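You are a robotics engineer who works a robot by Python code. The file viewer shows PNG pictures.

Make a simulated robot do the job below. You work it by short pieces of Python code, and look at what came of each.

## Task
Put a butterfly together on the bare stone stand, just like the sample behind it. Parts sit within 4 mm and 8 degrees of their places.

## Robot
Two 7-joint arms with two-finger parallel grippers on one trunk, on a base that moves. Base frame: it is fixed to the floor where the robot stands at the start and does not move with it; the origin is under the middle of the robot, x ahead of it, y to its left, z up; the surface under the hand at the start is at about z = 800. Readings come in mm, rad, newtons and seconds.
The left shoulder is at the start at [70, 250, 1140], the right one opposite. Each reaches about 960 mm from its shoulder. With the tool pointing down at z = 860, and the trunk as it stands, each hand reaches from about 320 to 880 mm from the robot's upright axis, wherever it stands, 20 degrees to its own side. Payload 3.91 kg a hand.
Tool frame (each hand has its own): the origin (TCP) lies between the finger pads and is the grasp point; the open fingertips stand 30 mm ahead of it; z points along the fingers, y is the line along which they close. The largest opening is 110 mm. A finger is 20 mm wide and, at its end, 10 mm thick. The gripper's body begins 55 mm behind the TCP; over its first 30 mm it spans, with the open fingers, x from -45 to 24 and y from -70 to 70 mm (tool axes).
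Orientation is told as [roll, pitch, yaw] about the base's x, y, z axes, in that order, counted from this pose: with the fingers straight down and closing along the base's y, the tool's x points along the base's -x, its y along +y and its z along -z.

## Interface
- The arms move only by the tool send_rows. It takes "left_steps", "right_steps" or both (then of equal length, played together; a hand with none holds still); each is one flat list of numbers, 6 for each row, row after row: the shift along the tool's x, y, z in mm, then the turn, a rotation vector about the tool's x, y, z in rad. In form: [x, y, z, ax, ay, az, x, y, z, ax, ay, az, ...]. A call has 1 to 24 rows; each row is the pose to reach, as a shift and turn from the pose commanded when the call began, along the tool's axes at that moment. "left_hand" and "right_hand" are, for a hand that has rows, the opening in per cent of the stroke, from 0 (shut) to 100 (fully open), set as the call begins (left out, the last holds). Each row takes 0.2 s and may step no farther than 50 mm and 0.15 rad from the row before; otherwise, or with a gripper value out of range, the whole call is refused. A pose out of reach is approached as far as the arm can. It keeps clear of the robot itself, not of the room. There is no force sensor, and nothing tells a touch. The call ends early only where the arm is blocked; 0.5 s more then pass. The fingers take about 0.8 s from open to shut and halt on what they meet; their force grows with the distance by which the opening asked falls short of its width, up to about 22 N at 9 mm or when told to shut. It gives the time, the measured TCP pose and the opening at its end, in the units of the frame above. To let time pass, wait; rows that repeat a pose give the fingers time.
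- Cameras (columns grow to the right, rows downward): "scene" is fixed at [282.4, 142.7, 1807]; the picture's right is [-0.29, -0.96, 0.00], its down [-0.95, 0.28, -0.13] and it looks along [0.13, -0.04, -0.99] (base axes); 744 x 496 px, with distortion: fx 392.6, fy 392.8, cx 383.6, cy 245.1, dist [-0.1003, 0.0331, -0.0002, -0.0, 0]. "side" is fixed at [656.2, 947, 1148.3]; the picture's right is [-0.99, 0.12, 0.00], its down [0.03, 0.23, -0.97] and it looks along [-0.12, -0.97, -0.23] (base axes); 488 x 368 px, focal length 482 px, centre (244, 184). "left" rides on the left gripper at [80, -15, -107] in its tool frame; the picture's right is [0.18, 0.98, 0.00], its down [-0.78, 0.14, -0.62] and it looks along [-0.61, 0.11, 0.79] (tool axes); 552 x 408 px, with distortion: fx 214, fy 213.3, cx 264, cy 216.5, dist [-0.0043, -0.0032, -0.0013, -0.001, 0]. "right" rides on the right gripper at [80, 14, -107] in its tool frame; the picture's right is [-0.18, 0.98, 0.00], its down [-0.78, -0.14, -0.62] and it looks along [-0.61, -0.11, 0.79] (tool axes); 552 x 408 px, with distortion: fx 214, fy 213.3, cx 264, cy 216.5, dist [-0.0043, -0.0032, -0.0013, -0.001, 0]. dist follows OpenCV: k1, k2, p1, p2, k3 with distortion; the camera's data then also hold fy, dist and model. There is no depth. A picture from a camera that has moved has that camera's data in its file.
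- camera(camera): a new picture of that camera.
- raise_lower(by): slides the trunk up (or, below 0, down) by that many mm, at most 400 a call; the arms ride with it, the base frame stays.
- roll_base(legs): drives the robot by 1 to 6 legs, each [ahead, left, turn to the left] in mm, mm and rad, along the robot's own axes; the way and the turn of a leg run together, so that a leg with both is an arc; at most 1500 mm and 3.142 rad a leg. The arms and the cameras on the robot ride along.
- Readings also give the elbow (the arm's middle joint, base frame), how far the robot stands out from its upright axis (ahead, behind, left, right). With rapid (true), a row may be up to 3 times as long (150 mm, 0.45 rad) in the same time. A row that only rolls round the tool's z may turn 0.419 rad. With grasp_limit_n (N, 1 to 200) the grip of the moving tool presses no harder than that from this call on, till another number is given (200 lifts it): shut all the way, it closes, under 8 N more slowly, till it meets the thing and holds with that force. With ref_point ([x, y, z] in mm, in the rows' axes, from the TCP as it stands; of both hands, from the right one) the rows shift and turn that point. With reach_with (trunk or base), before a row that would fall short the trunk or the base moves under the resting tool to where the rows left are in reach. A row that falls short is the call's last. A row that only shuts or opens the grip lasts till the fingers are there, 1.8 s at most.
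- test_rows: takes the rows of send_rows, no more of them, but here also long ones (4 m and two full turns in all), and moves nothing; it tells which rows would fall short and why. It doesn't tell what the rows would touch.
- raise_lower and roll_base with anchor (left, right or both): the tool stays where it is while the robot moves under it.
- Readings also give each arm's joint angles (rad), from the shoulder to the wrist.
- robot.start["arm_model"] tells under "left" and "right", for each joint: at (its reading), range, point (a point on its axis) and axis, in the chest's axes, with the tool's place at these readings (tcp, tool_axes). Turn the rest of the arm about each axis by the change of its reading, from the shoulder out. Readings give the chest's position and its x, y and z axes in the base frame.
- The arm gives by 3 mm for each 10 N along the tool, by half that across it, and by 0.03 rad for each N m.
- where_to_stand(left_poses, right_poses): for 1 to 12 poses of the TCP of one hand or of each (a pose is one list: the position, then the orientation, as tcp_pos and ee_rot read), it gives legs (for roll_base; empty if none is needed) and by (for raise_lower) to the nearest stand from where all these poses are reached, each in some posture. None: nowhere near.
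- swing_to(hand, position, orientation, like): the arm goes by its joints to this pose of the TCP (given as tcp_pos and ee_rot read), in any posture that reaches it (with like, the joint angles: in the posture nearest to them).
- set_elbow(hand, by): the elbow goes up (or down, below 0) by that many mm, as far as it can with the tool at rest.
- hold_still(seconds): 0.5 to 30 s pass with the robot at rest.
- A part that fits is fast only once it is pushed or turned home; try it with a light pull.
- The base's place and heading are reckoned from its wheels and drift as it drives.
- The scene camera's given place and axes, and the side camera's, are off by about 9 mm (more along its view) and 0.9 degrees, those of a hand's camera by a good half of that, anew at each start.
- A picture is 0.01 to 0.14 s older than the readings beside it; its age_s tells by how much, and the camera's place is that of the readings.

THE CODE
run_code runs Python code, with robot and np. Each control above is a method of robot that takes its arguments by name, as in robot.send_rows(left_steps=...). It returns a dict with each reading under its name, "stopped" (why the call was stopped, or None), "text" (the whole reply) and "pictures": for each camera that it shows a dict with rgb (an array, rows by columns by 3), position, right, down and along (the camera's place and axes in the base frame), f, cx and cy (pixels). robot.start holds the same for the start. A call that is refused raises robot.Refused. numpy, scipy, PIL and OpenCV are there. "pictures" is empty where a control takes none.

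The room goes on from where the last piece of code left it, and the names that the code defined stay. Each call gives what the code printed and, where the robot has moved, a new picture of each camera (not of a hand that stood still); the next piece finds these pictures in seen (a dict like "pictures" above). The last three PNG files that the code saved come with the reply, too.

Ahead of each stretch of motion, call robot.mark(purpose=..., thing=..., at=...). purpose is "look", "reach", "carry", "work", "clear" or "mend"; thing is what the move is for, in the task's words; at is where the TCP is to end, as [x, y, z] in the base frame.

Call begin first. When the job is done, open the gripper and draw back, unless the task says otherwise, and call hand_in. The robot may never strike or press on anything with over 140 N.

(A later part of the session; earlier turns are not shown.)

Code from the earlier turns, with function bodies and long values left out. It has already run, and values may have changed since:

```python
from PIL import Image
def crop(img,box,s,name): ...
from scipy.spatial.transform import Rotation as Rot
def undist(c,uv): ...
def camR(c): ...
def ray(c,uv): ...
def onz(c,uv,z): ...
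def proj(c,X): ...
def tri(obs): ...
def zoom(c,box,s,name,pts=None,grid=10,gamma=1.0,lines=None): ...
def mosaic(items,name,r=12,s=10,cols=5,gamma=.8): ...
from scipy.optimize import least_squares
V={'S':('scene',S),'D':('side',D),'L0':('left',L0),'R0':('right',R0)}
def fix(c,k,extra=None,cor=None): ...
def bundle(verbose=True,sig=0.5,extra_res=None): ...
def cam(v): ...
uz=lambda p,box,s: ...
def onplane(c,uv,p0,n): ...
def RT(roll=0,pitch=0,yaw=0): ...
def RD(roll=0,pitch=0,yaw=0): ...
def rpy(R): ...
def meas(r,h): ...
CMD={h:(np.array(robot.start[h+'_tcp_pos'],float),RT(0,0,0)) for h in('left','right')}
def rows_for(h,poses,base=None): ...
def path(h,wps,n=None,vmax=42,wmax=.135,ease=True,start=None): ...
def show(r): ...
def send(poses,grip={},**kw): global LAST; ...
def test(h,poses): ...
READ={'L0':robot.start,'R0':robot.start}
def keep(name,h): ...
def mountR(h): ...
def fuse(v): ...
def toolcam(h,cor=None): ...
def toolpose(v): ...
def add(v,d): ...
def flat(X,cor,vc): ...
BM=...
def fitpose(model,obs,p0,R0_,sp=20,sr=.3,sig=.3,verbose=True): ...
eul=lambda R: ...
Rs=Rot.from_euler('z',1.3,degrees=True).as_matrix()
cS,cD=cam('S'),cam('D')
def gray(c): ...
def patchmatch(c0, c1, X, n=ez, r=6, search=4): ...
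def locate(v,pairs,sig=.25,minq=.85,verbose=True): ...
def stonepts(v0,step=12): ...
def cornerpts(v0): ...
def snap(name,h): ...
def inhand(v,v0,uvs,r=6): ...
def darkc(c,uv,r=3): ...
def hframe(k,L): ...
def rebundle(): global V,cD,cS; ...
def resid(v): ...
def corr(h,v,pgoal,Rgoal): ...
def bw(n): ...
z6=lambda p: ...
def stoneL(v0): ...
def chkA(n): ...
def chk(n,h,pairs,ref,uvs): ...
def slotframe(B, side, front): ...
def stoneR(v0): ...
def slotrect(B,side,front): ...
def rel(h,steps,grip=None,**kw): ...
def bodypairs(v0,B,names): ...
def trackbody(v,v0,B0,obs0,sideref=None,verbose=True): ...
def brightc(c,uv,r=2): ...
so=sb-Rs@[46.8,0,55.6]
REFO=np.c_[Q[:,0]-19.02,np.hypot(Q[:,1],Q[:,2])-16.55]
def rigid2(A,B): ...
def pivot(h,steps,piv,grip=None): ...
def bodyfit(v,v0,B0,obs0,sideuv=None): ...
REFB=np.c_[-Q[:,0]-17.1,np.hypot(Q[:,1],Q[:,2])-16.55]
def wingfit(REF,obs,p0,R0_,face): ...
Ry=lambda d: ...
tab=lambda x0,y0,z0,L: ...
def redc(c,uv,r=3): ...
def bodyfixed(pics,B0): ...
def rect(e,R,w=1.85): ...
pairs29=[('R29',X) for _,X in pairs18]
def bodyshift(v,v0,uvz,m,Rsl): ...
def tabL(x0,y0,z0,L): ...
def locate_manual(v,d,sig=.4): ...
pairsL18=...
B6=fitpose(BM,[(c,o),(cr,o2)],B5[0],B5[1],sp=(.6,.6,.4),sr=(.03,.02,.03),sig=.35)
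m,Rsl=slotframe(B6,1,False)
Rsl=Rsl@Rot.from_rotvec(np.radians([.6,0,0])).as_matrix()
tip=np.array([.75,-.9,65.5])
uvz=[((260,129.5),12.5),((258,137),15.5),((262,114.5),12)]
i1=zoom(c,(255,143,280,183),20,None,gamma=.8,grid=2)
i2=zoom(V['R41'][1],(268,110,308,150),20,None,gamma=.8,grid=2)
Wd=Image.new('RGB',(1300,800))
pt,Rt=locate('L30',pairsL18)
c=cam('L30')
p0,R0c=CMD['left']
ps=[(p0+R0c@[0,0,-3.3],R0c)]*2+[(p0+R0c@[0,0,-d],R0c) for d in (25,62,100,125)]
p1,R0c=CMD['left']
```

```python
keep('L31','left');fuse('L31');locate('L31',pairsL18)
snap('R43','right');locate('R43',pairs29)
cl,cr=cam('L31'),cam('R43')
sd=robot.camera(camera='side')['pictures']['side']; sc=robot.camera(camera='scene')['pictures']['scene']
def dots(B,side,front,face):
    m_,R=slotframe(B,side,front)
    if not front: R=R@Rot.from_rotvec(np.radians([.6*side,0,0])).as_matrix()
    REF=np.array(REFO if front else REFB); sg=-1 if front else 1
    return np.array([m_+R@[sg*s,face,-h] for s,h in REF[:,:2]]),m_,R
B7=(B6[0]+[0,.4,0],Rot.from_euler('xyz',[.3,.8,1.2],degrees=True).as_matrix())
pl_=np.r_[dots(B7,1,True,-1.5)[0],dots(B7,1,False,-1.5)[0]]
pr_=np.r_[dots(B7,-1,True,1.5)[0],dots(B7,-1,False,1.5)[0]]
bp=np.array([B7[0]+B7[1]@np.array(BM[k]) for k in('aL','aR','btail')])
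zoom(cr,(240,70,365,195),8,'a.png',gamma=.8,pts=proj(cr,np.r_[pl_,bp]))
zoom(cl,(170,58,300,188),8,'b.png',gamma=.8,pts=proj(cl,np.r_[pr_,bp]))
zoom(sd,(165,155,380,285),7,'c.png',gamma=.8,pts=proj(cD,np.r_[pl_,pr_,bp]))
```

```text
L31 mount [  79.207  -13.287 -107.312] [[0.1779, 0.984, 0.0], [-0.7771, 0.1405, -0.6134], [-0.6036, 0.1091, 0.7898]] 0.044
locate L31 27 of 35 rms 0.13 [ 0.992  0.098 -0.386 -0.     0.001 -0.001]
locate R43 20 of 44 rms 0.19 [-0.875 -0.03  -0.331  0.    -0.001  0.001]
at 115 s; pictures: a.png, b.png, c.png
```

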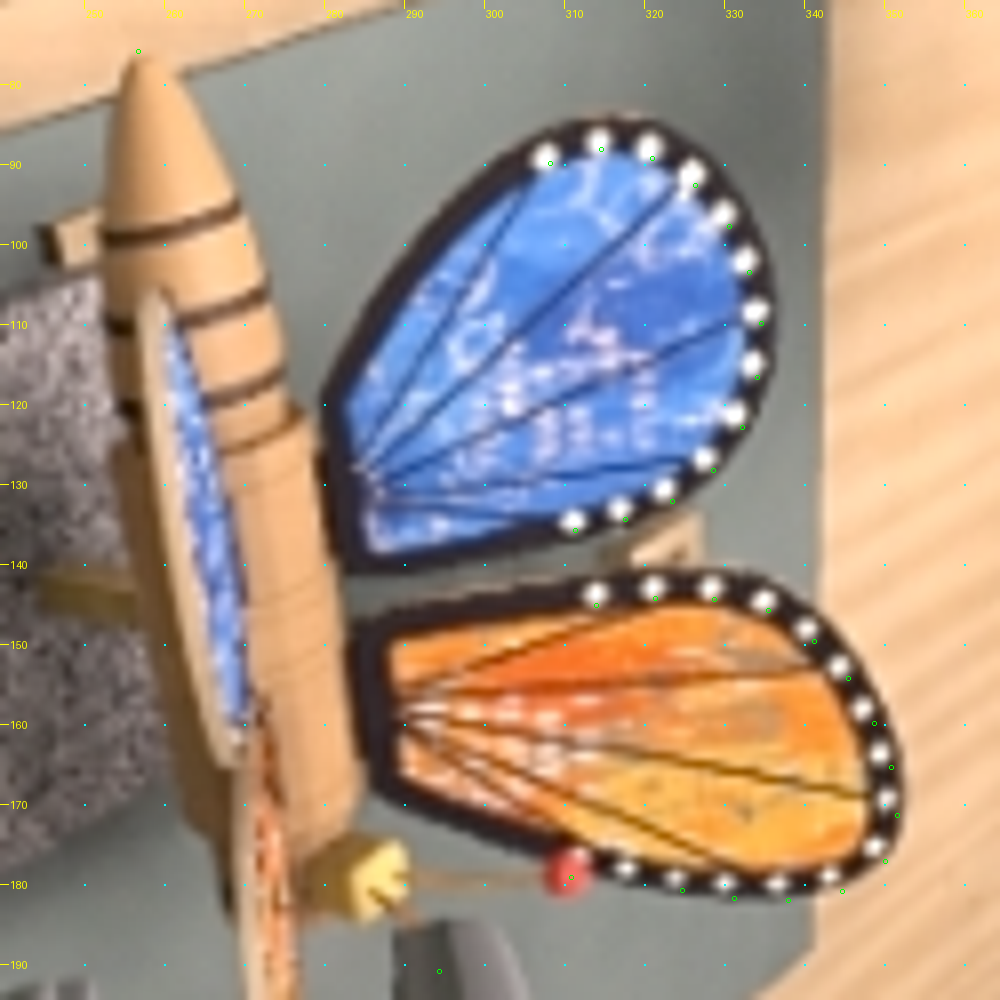

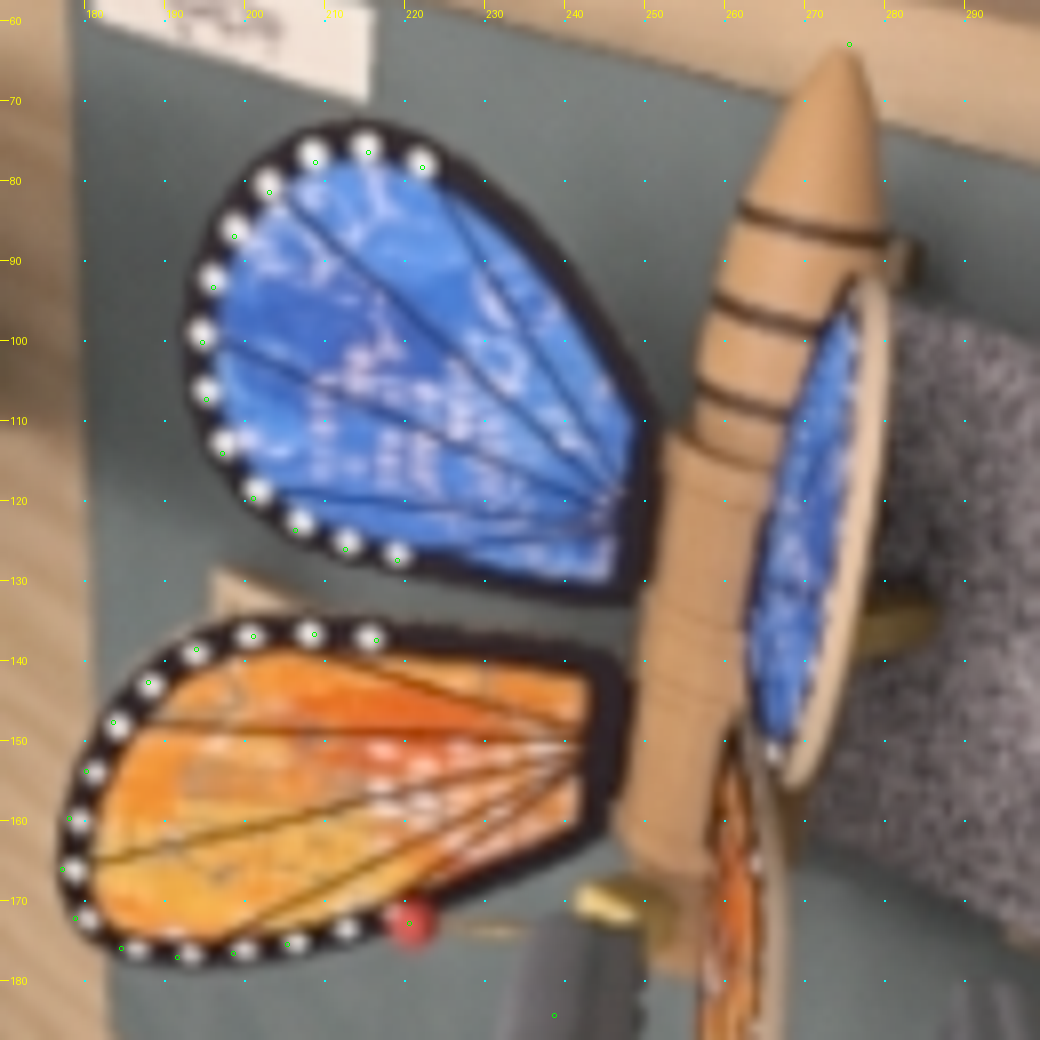

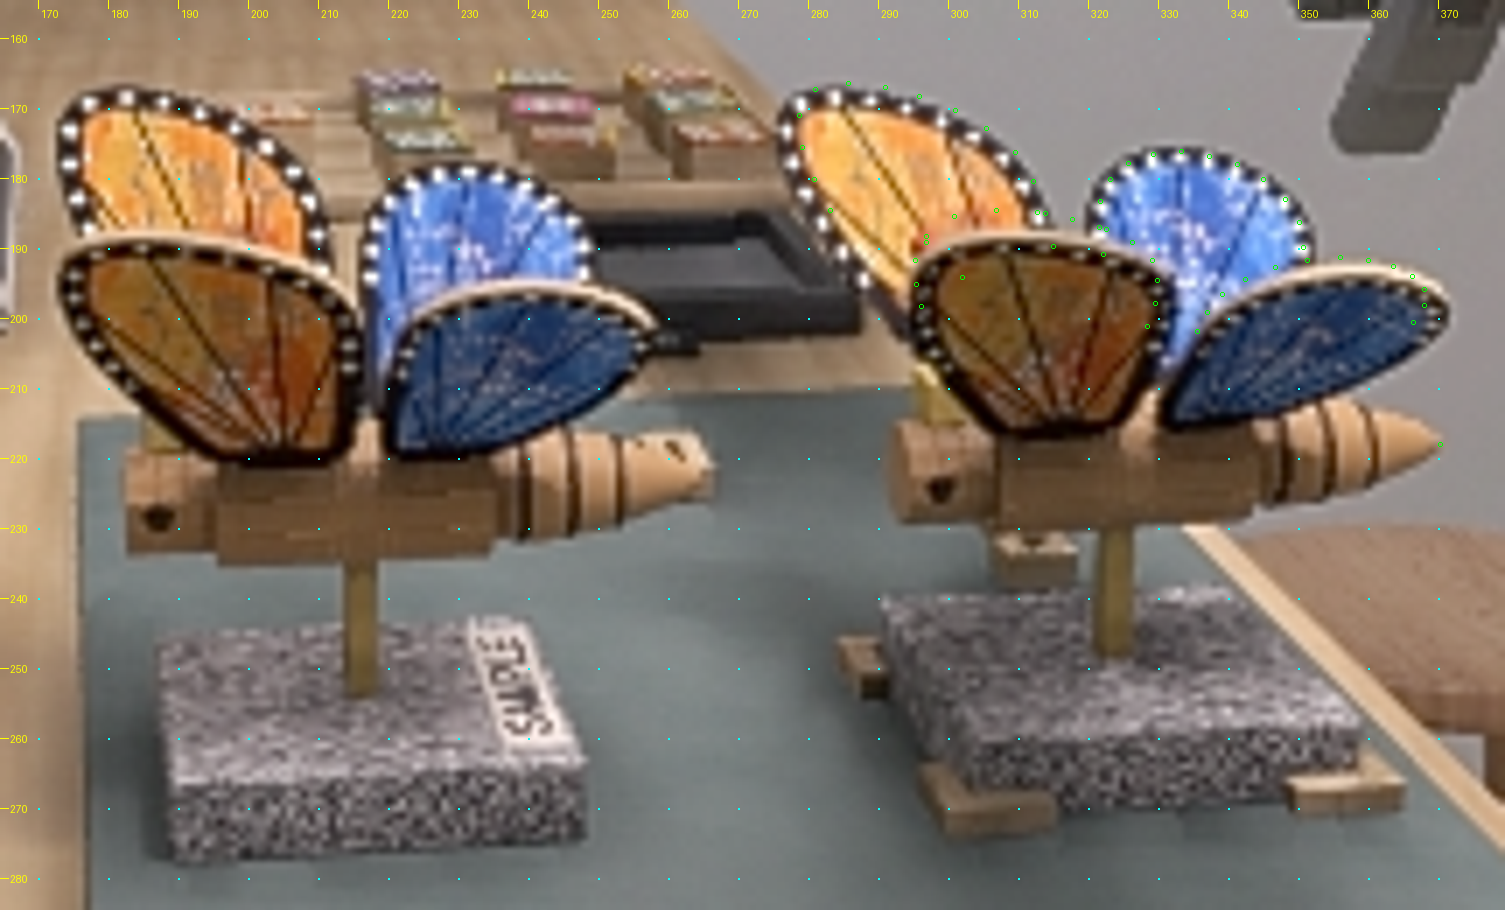

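```python
def fitwing(B,side,front,views,verbose=False):
    REF=np.array(REFO if front else REFB)[:,:2]; sg=-1 if front else 1
    _,m_,R=dots(B,side,front,0)
    R0_=R@Rot.from_rotvec(np.radians([2*side,0,0])).as_matrix(); p_=m_.copy(); Rw_=R0_
    for it in range(3):
        rows=[]
        for c_,img,idx in views:
            face=1.5*np.sign((np.array(c_['position'])-p_)@Rw_[:,1])
            Mx=np.array([[sg*s,face,-h] for s,h in REF])[idx]
            U=proj(c_,Mx@Rw_.T+p_); O=np.array([brightc(img,brightc(img,u,2),1) for u in U]); rows.append((c_,Mx,O))
        def f(x):
            Rr=R0_@Rot.from_rotvec(x[3:]).as_matrix(); pp=m_+R0_@x[:3]
            return np.concatenate([((proj(c_,Mx@Rr.T+pp)-O)/.4).ravel() for c_,Mx,O in rows]+[x[:3]/[1,.5,5],x[3:]/[.1,.1,.03]])
        s=least_squares(f,np.zeros(6),loss='soft_l1'); p_=m_+R0_@s.x[:3]; Rw_=R0_@Rot.from_rotvec(s.x[3:]).as_matrix()
    rms=np.sqrt(np.median(s.fun[:-6]**2))*.4
    cen=p_+Rw_@[sg*(15 if front else 13),0,-(48 if front else 36)]
    return p_,Rw_,rms,cen,s.x
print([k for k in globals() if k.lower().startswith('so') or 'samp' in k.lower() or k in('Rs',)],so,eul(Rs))
SB=(np.array(so),Rs)
aO=np.arange(14);aB=np.arange(13)
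res={}
for side in(1,-1):
    for front in(True,False):
        al=aO if front else aB
        sidx=al if side==1 else (aO[2:12] if front else aB[1:12])
        hv=(cr,V['R43'][1],al[:13]) if side==1 else (cl,V['L31'][1],al[:13])
        b=fitwing(B7,side,front,[hv,(cD,sd,sidx),(cS,sc,al)])
        s_=fitwing(SB,side,front,[(cD,sd,sidx),(cS,sc,al)])
        res[side,front]=(b,s_)
        print(side,front,'rms',round(b[2],2),round(s_[2],2),'x build',b[4][:3].round(1),np.degrees(b[4][3:]).round(1),'x sample',s_[4][:3].round(1),np.degrees(s_[4][3:]).round(1))
        print('    centre build',(Rs.T@(b[3]-B7[0])).round(1),'sample',(Rs.T@(s_[3]-so)).round(1),'angle',np.degrees(Rot.from_matrix(s_[1].T@b[1]).as_rotvec()).round(1))
zoom(sc,(290,110,415,290),6,'a.png',gamma=.9,grid=0)
```

```text
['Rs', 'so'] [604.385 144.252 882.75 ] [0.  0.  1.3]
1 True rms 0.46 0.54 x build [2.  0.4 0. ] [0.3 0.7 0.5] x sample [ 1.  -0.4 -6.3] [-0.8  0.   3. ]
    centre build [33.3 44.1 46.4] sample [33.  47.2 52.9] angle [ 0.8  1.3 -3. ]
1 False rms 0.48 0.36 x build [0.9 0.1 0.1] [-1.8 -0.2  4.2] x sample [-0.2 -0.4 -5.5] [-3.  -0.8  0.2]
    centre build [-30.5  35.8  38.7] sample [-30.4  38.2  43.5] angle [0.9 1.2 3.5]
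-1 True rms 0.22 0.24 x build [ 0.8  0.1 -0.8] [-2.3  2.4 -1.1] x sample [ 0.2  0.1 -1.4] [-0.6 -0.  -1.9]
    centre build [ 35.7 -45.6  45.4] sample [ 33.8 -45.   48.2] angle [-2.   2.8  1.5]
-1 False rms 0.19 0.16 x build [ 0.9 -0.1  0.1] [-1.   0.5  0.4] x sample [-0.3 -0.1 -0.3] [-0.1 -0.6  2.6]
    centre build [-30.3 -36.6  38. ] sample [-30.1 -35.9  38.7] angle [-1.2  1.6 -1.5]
at 115 s; pictures: a.png
```

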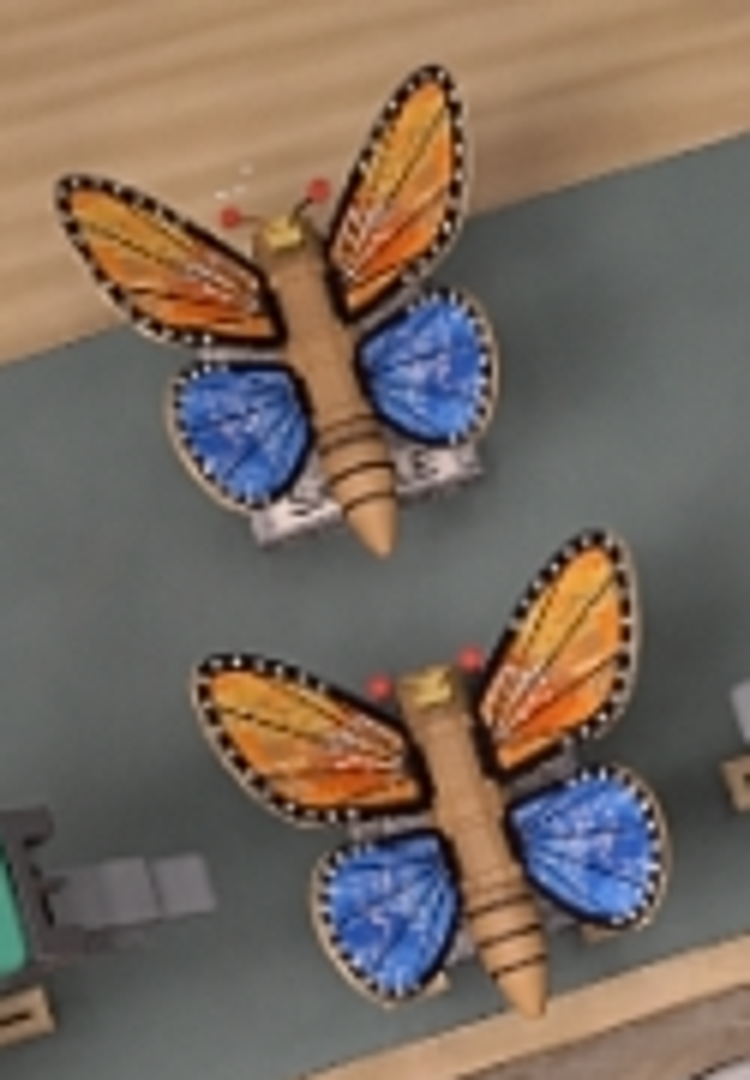

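```python
def wingpts(r,front,c_):
    REF=np.array(REFO if front else REFB)[:,:2]; sg=-1 if front else 1
    face=1.5*np.sign((np.array(c_['position'])-r[0])@r[1][:,1])
    return np.array([r[0]+r[1]@[sg*s,face,-h] for s,h in REF])
oL={'aR':tuple(redc(V['L31'][1],(220.7,173))),'btail':(274.7,63.6)}
oR={'aL':tuple(redc(V['R43'][1],(310.3,179))),'btail':(257,76.5)}
oS={'aL':tuple(redc(sc,(352.7,223.8))),'aR':tuple(redc(sc,(368,219)))}
B8=fitpose(BM,[(cl,oL),(cr,oR),(cS,oS),(cD,{'btail':(370.3,217.7)})],B7[0],B7[1],sp=(.7,.7,.7),sr=(.03,.03,.03),sig=.4)
print(B8[0],eul(B8[1]))
sh=np.array(so)-[409.6,140.4,882.7]
def allpts(c_): return np.r_[np.concatenate([wingpts(res[k][0],k[1],c_) for k in res]),[B8[0]+B8[1]@np.array(BM[k]) for k in('aL','aR','btail')]]
def panel(c_,img,box,s,shift):
    return zoom(img,box,s,None,gamma=.7,grid=0,pts=proj(c_,allpts(c_)+shift))
i1=panel(cD,sd,(168,160,272,240),8,sh); i2=panel(cD,sd,(272,160,376,240),8,0)
Wd=Image.new('RGB',(1664,640));Wd.paste(i1,(0,0));Wd.paste(i2,(832,0));Wd.save('a.png')
i1=panel(cS,sc,(294,116,380,208),9,sh); i2=panel(cS,sc,(318,192,404,284),9,0)
Wd=Image.new('RGB',(1548,828));Wd.paste(i1,(0,0));Wd.paste(i2,(774,0));Wd.save('b.png')
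```

```text
res [-0.1  0.3  0.5 -0.5  0.1  0.6 -0.4 -0.3 -0.2 -0.2 -0.2 -0.4 -0.2 -0. ] 
 sd [0.208 0.509 0.321 0.017 0.005 0.007]
[410.09  140.053 882.744] [0.51 1.01 1.49]
at 115 s; pictures: a.png, b.png
```

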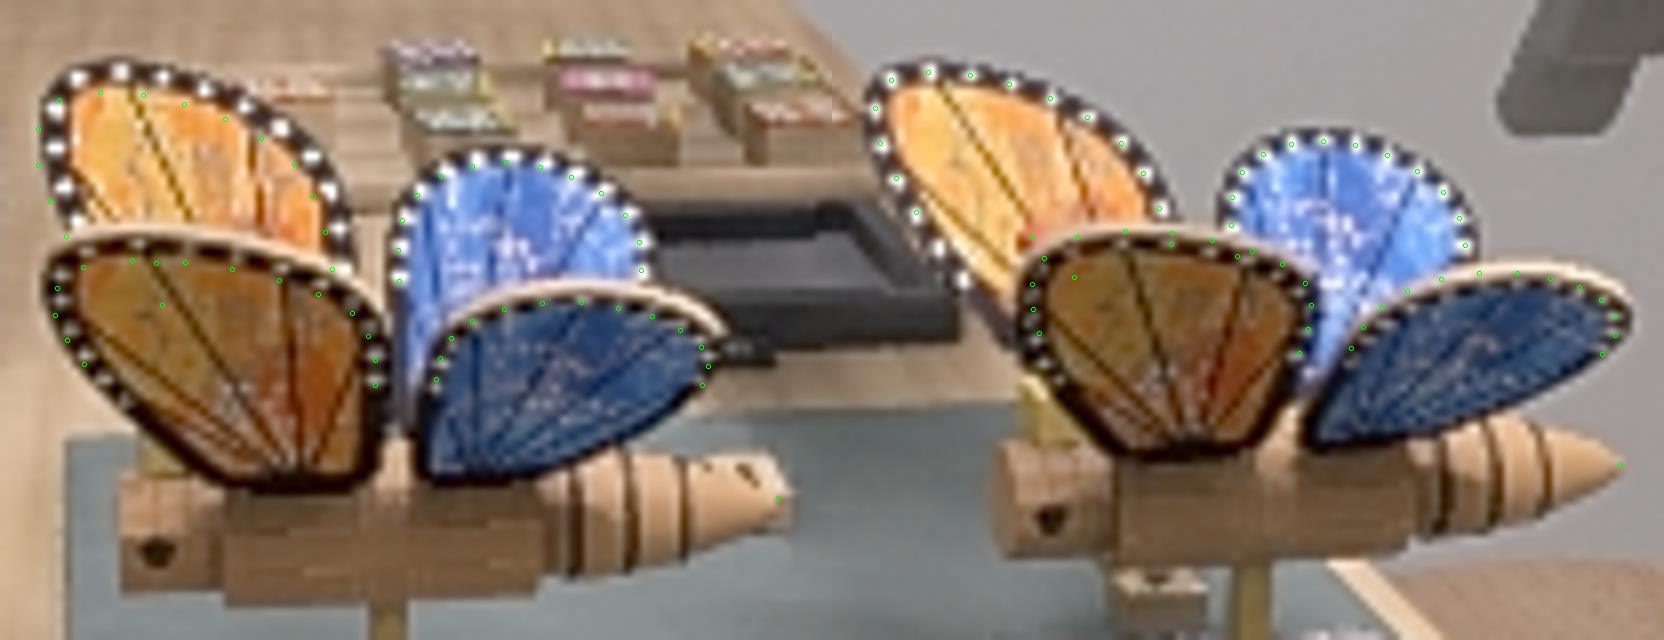

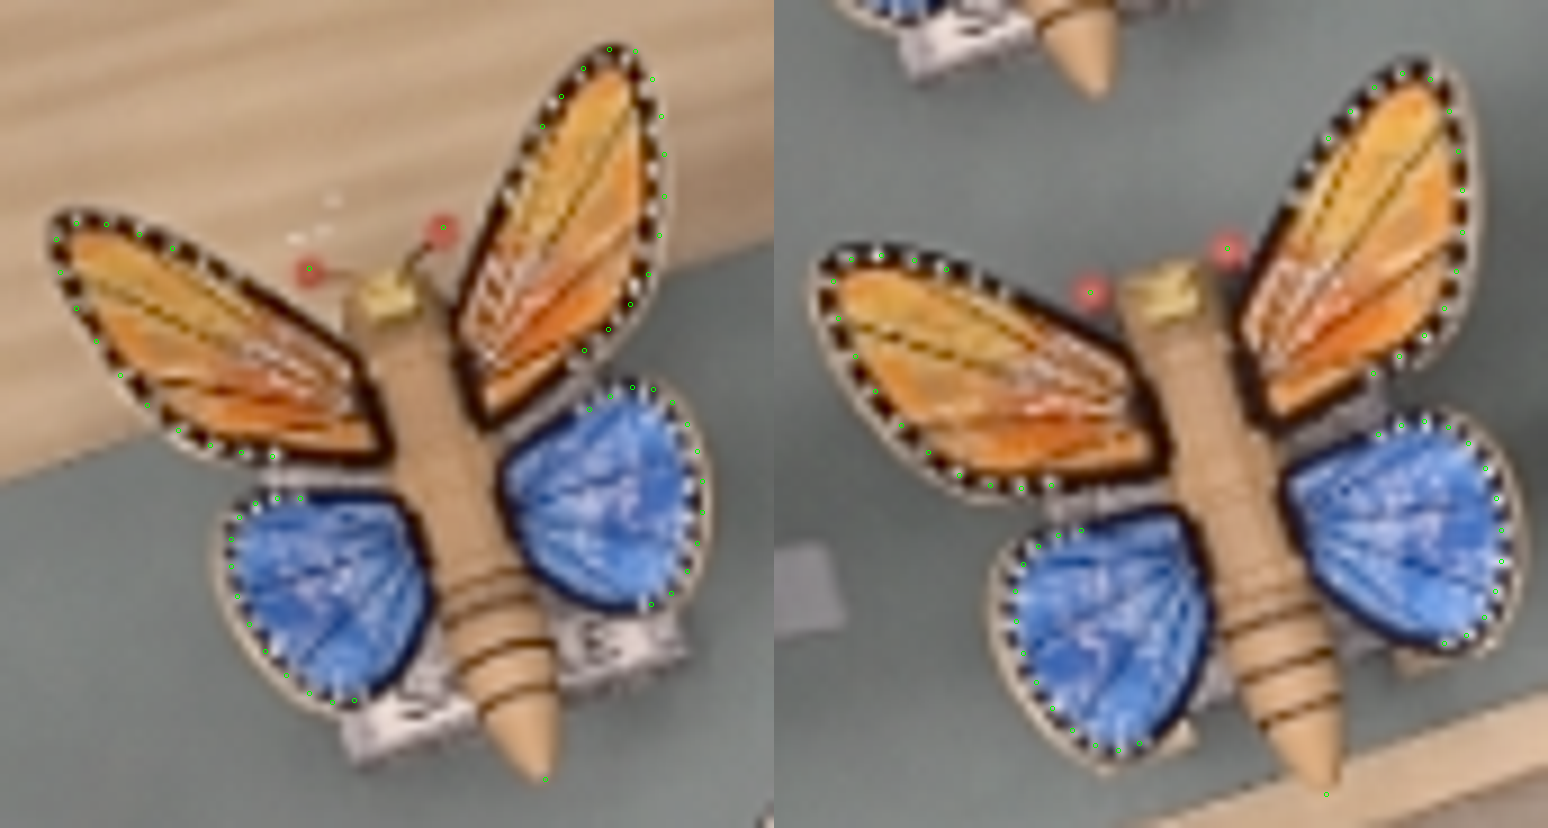

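```python
def outline(front,grow=3.6):
    REF=np.array(REFO if front else REFB)[:,:2]
    T=np.gradient(REF,axis=0); N=np.c_[-T[:,1],T[:,0]]; N/=np.linalg.norm(N,axis=1)[:,None]
    return REF+grow*N
def edge(B,side,front,sag,face):
    _,m_,R=dots(B,side,front,0); R=R@Rot.from_rotvec(np.radians([sag*side,0,0])).as_matrix(); sg=-1 if front else 1
    return np.array([m_+R@[sg*s,face,-h] for s,h in outline(front)])
ims=[]
for sag in(0,2,4):
    ims.append(zoom(cl,(250,85,290,240),6,None,gamma=.8,grid=0,lines=[proj(cl,edge(B8,1,fr,sag,fc)) for fr in(True,False) for fc in(-1.5,1.5)]))
for sag in(0,2,4):
    ims.append(zoom(cr,(250,95,290,250),6,None,gamma=.8,grid=0,lines=[proj(cr,edge(B8,-1,fr,sag,fc)) for fr in(True,False) for fc in(-1.5,1.5)]))
Wd=Image.new('RGB',(1440,930))
for i,im in enumerate(ims): Wd.paste(im,(240*i,0))
Wd.save('a.png')
ims=[]
for sag in(0,2,4):
    ims.append(zoom(sd,(168,160,272,225),5,None,gamma=.7,grid=0,lines=[proj(cD,edge(SB,sd_,fr,sag,1.5)) for fr in(True,False) for sd_ in(-1,1)]))
for sag in(0,2,4):
    ims.append(zoom(sd,(272,160,376,225),5,None,gamma=.7,grid=0,lines=[proj(cD,edge(B8,sd_,fr,sag,1.5)) for fr in(True,False) for sd_ in(-1,1)]))
Wd=Image.new('RGB',(1560,650))
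for i,im in enumerate(ims): Wd.paste(im,(520*(i%3),325*(i//3)))
Wd.save('b.png')
```

```text
at 115 s; pictures: a.png, b.png
```

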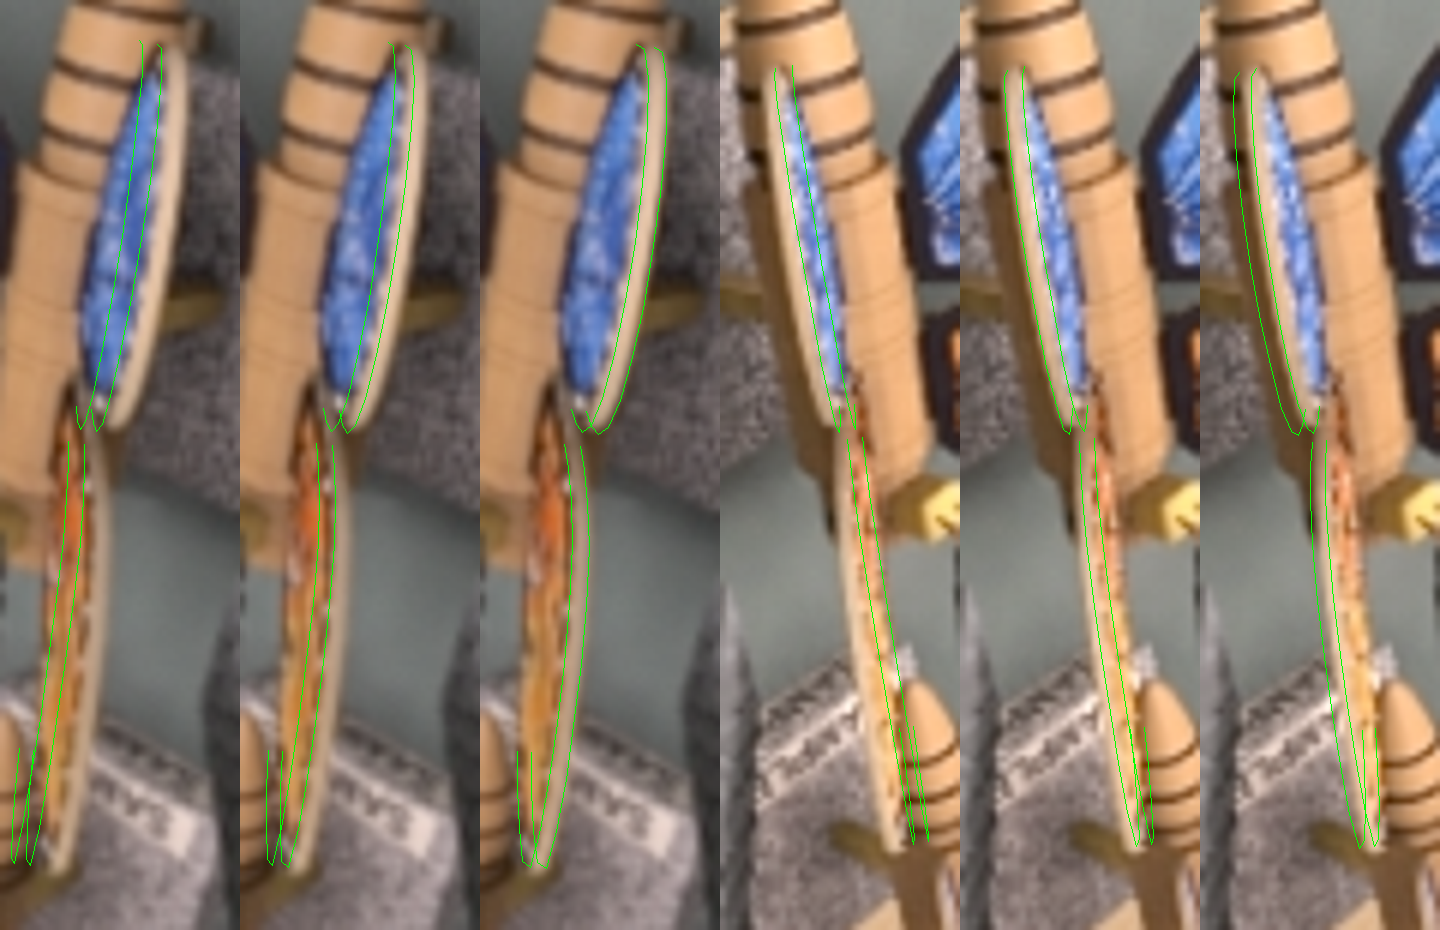

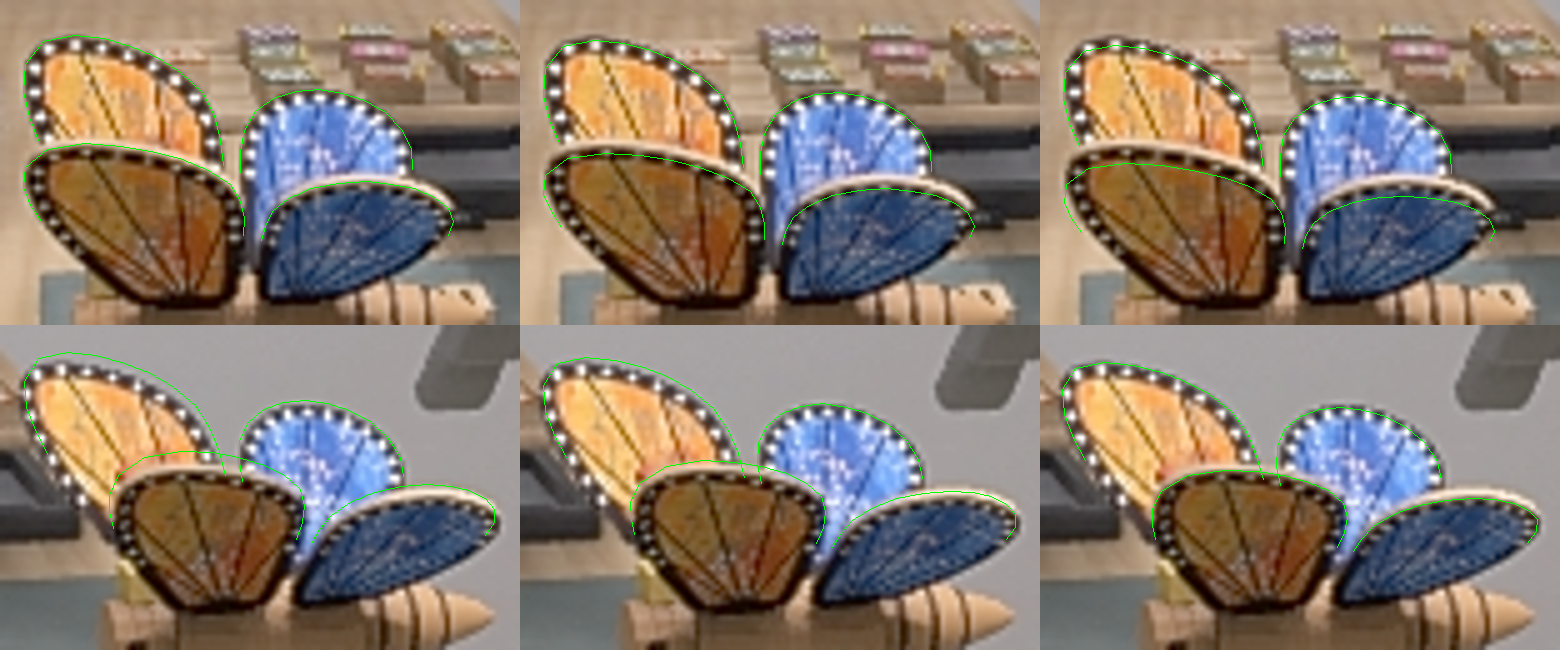

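```python
import linecache
ks=sorted([k for k in linecache.cache if k.startswith('code')],key=lambda k:int(k[4:]))
print(len(ks),ks[0],ks[-1])
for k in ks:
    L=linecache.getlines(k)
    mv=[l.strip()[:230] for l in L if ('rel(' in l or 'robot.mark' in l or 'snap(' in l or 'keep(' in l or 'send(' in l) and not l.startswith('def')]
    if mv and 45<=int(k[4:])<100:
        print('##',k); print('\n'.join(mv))
```

```text
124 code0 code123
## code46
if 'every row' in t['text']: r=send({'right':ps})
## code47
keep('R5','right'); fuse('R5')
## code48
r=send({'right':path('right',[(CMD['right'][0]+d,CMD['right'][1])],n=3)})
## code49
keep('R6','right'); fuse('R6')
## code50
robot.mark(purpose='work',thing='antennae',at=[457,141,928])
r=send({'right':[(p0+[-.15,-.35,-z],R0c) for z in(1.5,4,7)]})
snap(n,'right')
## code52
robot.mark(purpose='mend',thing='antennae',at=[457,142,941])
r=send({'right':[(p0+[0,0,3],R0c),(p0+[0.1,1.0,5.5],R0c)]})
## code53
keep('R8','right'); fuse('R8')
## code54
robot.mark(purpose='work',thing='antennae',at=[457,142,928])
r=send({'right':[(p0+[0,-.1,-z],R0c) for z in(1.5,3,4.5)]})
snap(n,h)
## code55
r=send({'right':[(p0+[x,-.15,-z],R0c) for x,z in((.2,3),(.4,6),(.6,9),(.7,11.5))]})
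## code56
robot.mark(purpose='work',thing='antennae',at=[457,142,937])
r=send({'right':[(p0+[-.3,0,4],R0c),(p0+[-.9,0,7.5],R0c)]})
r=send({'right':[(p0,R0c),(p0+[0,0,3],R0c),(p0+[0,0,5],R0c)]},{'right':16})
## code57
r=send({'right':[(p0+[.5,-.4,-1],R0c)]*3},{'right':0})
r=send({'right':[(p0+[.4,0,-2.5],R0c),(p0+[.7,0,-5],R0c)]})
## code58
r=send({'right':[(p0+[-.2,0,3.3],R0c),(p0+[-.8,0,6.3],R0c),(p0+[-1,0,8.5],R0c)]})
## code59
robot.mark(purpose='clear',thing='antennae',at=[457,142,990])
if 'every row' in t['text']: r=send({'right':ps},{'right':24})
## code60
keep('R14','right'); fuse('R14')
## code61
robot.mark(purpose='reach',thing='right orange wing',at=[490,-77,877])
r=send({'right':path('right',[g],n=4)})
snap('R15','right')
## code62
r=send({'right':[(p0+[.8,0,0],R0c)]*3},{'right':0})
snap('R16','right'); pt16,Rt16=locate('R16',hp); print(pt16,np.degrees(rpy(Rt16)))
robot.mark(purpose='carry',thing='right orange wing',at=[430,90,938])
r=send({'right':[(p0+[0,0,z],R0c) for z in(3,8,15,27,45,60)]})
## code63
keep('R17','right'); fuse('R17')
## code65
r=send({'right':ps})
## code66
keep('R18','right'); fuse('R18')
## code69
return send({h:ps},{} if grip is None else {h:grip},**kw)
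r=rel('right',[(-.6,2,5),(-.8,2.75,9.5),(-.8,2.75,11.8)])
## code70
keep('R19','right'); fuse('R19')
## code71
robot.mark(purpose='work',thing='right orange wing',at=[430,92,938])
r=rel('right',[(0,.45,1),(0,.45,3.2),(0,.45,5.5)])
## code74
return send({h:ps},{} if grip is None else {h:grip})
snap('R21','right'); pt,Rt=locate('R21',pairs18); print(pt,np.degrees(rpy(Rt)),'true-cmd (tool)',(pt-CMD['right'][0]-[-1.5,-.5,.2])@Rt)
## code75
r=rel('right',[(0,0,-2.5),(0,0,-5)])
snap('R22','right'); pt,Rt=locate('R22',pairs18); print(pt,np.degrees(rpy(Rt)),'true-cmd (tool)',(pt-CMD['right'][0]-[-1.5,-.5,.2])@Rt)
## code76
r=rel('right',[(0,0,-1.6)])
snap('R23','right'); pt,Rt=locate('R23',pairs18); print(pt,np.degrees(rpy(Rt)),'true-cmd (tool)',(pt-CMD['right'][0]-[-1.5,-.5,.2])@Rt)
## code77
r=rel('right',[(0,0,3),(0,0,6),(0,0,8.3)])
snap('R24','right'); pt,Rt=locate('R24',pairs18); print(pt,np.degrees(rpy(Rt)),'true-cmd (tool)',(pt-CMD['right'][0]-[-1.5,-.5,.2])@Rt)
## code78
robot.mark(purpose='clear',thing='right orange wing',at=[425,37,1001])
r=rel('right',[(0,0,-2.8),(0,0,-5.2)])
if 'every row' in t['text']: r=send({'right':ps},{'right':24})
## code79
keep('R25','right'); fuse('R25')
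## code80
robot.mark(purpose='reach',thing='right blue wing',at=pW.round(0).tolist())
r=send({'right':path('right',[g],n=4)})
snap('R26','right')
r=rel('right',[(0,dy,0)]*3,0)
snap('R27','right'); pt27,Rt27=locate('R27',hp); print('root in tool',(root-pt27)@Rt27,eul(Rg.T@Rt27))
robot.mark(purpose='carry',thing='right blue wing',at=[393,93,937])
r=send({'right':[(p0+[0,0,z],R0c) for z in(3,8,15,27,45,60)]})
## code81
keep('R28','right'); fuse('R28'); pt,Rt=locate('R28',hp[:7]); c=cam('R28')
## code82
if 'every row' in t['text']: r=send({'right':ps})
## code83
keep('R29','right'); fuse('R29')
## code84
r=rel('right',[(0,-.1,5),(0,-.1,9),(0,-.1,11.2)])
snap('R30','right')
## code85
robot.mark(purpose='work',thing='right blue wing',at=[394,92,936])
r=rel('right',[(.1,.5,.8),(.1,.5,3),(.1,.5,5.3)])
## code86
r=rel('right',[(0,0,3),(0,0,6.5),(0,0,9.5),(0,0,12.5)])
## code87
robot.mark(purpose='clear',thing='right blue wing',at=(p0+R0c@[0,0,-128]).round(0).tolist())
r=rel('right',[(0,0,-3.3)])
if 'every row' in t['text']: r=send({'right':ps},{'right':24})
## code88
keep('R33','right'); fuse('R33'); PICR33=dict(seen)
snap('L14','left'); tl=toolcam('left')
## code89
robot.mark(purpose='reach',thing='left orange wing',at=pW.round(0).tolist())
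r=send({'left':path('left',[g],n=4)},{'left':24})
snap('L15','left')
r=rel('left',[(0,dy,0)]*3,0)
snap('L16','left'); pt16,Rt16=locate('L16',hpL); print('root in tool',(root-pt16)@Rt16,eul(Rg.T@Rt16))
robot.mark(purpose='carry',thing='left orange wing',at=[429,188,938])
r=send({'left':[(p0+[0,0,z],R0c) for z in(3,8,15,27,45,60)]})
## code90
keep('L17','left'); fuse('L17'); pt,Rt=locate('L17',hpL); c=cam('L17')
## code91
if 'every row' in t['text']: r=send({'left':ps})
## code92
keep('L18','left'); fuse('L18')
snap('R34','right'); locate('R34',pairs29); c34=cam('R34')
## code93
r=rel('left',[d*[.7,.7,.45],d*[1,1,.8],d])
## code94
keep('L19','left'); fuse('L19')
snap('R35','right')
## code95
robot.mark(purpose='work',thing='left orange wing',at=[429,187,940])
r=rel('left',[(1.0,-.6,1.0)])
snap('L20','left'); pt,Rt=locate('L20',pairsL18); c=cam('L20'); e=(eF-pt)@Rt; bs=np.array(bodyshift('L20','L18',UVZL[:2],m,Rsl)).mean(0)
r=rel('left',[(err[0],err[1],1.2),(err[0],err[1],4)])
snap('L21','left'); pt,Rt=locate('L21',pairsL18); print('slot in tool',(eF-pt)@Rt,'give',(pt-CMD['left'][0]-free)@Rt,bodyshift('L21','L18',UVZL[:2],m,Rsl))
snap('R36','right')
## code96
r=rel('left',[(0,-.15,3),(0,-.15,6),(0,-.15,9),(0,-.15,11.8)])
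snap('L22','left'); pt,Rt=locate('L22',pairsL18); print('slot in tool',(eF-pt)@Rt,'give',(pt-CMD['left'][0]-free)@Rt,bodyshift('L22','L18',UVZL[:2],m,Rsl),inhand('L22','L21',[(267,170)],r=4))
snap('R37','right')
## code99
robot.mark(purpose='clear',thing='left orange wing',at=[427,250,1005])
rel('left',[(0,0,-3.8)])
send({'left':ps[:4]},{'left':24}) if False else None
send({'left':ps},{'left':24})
at 115 s; pictures: none, as the robot has not moved
```

```python
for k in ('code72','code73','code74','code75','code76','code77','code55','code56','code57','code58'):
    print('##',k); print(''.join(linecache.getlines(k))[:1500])
p20,R20=toolpose('R21')
for v_ in ['R18','R19','R20','R21','R22','R23','R24']:
    if v_ in V:
        p,R=toolpose(v_); pm,_=meas(READ[v_],'right')
        print(v_,((p-p20)@R20).round(2),((pm-meas(READ['R21'],'right')[0])@R20).round(2),READ[v_]['clock'])
p20,R20=toolpose('R9') if 'R9' in V else toolpose('R8')
for v_ in ['R8','R9','R10','R11','R12','R13']:
    if v_ in V:
        p,R=toolpose(v_); pm,_=meas(READ[v_],'right')
        print(v_,p.round(2),pm,READ[v_]['clock'],READ[v_]['right_gripper_width'])
```

```text
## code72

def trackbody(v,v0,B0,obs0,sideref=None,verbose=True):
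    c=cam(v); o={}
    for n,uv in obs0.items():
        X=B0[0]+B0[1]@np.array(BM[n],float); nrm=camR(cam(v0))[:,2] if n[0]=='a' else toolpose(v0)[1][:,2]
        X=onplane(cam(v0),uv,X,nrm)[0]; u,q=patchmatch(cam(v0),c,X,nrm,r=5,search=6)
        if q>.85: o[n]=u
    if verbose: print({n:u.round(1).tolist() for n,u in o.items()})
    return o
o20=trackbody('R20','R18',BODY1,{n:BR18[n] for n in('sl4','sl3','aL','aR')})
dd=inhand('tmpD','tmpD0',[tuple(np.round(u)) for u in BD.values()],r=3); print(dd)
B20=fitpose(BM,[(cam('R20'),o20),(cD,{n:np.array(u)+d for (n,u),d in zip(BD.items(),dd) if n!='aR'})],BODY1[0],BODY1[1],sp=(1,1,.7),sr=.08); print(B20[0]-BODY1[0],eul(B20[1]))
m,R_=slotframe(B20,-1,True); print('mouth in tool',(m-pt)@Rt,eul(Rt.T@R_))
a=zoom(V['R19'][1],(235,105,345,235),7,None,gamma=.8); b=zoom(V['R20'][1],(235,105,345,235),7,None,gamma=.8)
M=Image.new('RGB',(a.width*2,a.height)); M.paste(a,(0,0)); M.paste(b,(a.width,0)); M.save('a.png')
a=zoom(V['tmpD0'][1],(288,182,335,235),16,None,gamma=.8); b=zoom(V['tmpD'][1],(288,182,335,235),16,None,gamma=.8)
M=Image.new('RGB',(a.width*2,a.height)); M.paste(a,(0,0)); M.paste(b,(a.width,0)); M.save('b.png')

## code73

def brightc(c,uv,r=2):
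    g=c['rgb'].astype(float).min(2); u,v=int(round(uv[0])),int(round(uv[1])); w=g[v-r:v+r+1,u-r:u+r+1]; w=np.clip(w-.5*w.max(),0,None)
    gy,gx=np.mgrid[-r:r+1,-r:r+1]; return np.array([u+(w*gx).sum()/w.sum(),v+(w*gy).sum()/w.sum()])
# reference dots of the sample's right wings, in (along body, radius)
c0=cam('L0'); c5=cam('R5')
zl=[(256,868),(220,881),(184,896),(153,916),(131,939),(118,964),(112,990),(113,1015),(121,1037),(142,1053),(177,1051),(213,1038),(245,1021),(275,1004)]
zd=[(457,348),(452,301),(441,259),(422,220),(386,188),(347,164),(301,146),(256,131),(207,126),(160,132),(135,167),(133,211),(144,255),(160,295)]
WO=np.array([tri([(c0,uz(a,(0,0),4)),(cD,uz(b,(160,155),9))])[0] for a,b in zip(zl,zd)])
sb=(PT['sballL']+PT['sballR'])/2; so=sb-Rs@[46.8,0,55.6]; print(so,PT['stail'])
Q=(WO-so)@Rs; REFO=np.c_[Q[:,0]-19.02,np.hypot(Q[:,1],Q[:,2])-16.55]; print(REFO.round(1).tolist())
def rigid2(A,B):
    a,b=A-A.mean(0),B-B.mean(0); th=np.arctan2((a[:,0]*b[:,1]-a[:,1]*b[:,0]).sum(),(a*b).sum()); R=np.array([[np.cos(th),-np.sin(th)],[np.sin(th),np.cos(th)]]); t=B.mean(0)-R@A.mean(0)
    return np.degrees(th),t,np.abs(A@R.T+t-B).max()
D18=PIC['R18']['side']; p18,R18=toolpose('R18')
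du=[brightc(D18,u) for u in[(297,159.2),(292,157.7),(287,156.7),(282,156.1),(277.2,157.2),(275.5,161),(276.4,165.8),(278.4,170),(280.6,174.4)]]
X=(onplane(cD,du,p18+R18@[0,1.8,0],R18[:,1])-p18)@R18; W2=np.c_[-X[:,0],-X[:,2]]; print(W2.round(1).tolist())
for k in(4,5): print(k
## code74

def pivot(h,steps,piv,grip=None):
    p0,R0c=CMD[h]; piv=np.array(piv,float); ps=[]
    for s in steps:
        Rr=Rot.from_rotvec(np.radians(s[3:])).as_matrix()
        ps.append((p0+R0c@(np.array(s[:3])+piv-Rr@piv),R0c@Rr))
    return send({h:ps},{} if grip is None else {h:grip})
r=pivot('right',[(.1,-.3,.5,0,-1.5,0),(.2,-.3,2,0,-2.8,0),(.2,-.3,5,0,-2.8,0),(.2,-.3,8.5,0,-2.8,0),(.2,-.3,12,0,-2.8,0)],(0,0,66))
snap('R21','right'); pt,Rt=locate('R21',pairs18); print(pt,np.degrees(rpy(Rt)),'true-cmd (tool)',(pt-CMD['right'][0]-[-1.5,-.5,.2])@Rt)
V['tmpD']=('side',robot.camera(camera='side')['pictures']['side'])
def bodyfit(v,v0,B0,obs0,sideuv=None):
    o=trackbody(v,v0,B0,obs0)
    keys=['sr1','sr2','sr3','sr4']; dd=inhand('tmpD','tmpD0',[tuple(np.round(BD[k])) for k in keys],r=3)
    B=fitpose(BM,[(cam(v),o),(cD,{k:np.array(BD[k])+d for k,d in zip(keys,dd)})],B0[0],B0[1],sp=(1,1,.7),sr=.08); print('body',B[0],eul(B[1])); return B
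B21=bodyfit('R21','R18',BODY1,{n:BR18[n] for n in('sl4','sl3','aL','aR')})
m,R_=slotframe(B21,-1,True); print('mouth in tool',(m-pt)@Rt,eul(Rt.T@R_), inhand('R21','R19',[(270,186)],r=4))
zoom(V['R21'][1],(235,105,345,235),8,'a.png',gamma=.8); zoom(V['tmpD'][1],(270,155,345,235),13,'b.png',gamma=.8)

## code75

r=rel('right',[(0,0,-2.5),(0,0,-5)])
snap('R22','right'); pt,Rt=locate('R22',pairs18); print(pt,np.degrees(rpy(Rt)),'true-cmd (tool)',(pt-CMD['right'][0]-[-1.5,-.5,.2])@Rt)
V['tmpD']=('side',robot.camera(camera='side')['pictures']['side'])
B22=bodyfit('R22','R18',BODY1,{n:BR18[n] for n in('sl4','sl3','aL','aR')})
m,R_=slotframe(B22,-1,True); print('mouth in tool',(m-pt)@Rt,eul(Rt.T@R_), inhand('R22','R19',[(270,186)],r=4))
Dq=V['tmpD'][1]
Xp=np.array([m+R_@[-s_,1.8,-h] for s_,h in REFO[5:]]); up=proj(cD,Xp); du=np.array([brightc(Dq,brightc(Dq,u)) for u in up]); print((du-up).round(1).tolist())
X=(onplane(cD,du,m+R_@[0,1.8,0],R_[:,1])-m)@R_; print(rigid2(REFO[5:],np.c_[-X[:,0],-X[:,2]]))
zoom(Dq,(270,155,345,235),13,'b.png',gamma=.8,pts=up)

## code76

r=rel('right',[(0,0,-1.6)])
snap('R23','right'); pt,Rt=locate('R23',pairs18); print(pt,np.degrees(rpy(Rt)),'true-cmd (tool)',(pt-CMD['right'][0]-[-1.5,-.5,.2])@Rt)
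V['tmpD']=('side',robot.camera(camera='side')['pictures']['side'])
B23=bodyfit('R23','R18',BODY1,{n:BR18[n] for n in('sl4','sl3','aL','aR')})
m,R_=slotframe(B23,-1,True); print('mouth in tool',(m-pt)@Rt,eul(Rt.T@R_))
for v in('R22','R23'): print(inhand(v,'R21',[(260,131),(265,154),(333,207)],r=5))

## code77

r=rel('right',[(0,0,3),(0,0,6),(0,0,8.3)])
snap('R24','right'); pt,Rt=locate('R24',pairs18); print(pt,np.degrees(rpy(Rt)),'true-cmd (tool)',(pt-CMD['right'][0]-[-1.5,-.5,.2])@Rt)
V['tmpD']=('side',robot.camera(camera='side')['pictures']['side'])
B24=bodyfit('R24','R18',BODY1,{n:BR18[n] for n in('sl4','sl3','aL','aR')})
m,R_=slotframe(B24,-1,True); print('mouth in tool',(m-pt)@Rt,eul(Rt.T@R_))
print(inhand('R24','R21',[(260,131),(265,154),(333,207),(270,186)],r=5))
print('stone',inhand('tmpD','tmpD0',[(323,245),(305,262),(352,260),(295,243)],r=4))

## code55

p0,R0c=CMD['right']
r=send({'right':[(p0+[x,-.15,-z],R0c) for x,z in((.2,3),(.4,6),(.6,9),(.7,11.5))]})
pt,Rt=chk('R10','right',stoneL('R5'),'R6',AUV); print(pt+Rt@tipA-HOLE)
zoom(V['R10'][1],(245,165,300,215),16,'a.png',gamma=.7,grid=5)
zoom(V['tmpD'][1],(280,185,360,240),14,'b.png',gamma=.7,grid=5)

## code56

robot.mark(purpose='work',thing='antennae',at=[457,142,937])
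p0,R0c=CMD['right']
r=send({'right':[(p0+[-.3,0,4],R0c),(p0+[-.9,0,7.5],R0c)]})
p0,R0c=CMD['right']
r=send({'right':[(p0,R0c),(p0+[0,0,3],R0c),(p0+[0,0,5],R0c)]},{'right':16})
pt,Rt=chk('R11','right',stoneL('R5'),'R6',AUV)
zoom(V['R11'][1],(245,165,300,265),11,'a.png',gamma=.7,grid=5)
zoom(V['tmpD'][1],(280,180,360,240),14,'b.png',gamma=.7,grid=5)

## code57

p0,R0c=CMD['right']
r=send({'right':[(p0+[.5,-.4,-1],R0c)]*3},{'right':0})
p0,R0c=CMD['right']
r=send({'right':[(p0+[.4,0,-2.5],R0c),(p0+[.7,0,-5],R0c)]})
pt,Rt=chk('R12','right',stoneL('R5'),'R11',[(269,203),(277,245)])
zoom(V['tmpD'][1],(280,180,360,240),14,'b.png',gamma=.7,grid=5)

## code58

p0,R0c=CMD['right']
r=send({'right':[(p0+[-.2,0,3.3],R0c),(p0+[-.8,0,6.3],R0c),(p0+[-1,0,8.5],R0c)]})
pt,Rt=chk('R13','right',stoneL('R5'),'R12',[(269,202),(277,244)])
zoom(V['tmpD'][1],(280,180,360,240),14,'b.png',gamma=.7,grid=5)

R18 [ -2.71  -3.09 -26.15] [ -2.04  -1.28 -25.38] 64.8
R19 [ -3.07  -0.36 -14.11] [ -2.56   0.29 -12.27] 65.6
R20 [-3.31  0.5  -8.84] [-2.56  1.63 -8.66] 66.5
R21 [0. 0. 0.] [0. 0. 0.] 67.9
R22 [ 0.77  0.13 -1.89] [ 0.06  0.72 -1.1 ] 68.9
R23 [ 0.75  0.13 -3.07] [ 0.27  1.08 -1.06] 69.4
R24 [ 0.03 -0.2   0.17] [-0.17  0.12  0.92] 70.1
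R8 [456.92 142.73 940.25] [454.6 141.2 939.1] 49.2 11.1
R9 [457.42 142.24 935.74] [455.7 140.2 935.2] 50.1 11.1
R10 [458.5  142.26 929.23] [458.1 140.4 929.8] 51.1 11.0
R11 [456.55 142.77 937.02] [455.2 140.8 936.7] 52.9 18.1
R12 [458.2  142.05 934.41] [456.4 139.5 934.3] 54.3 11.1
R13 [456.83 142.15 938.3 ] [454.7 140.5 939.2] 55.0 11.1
at 115 s; pictures: none, as the robot has not moved
```

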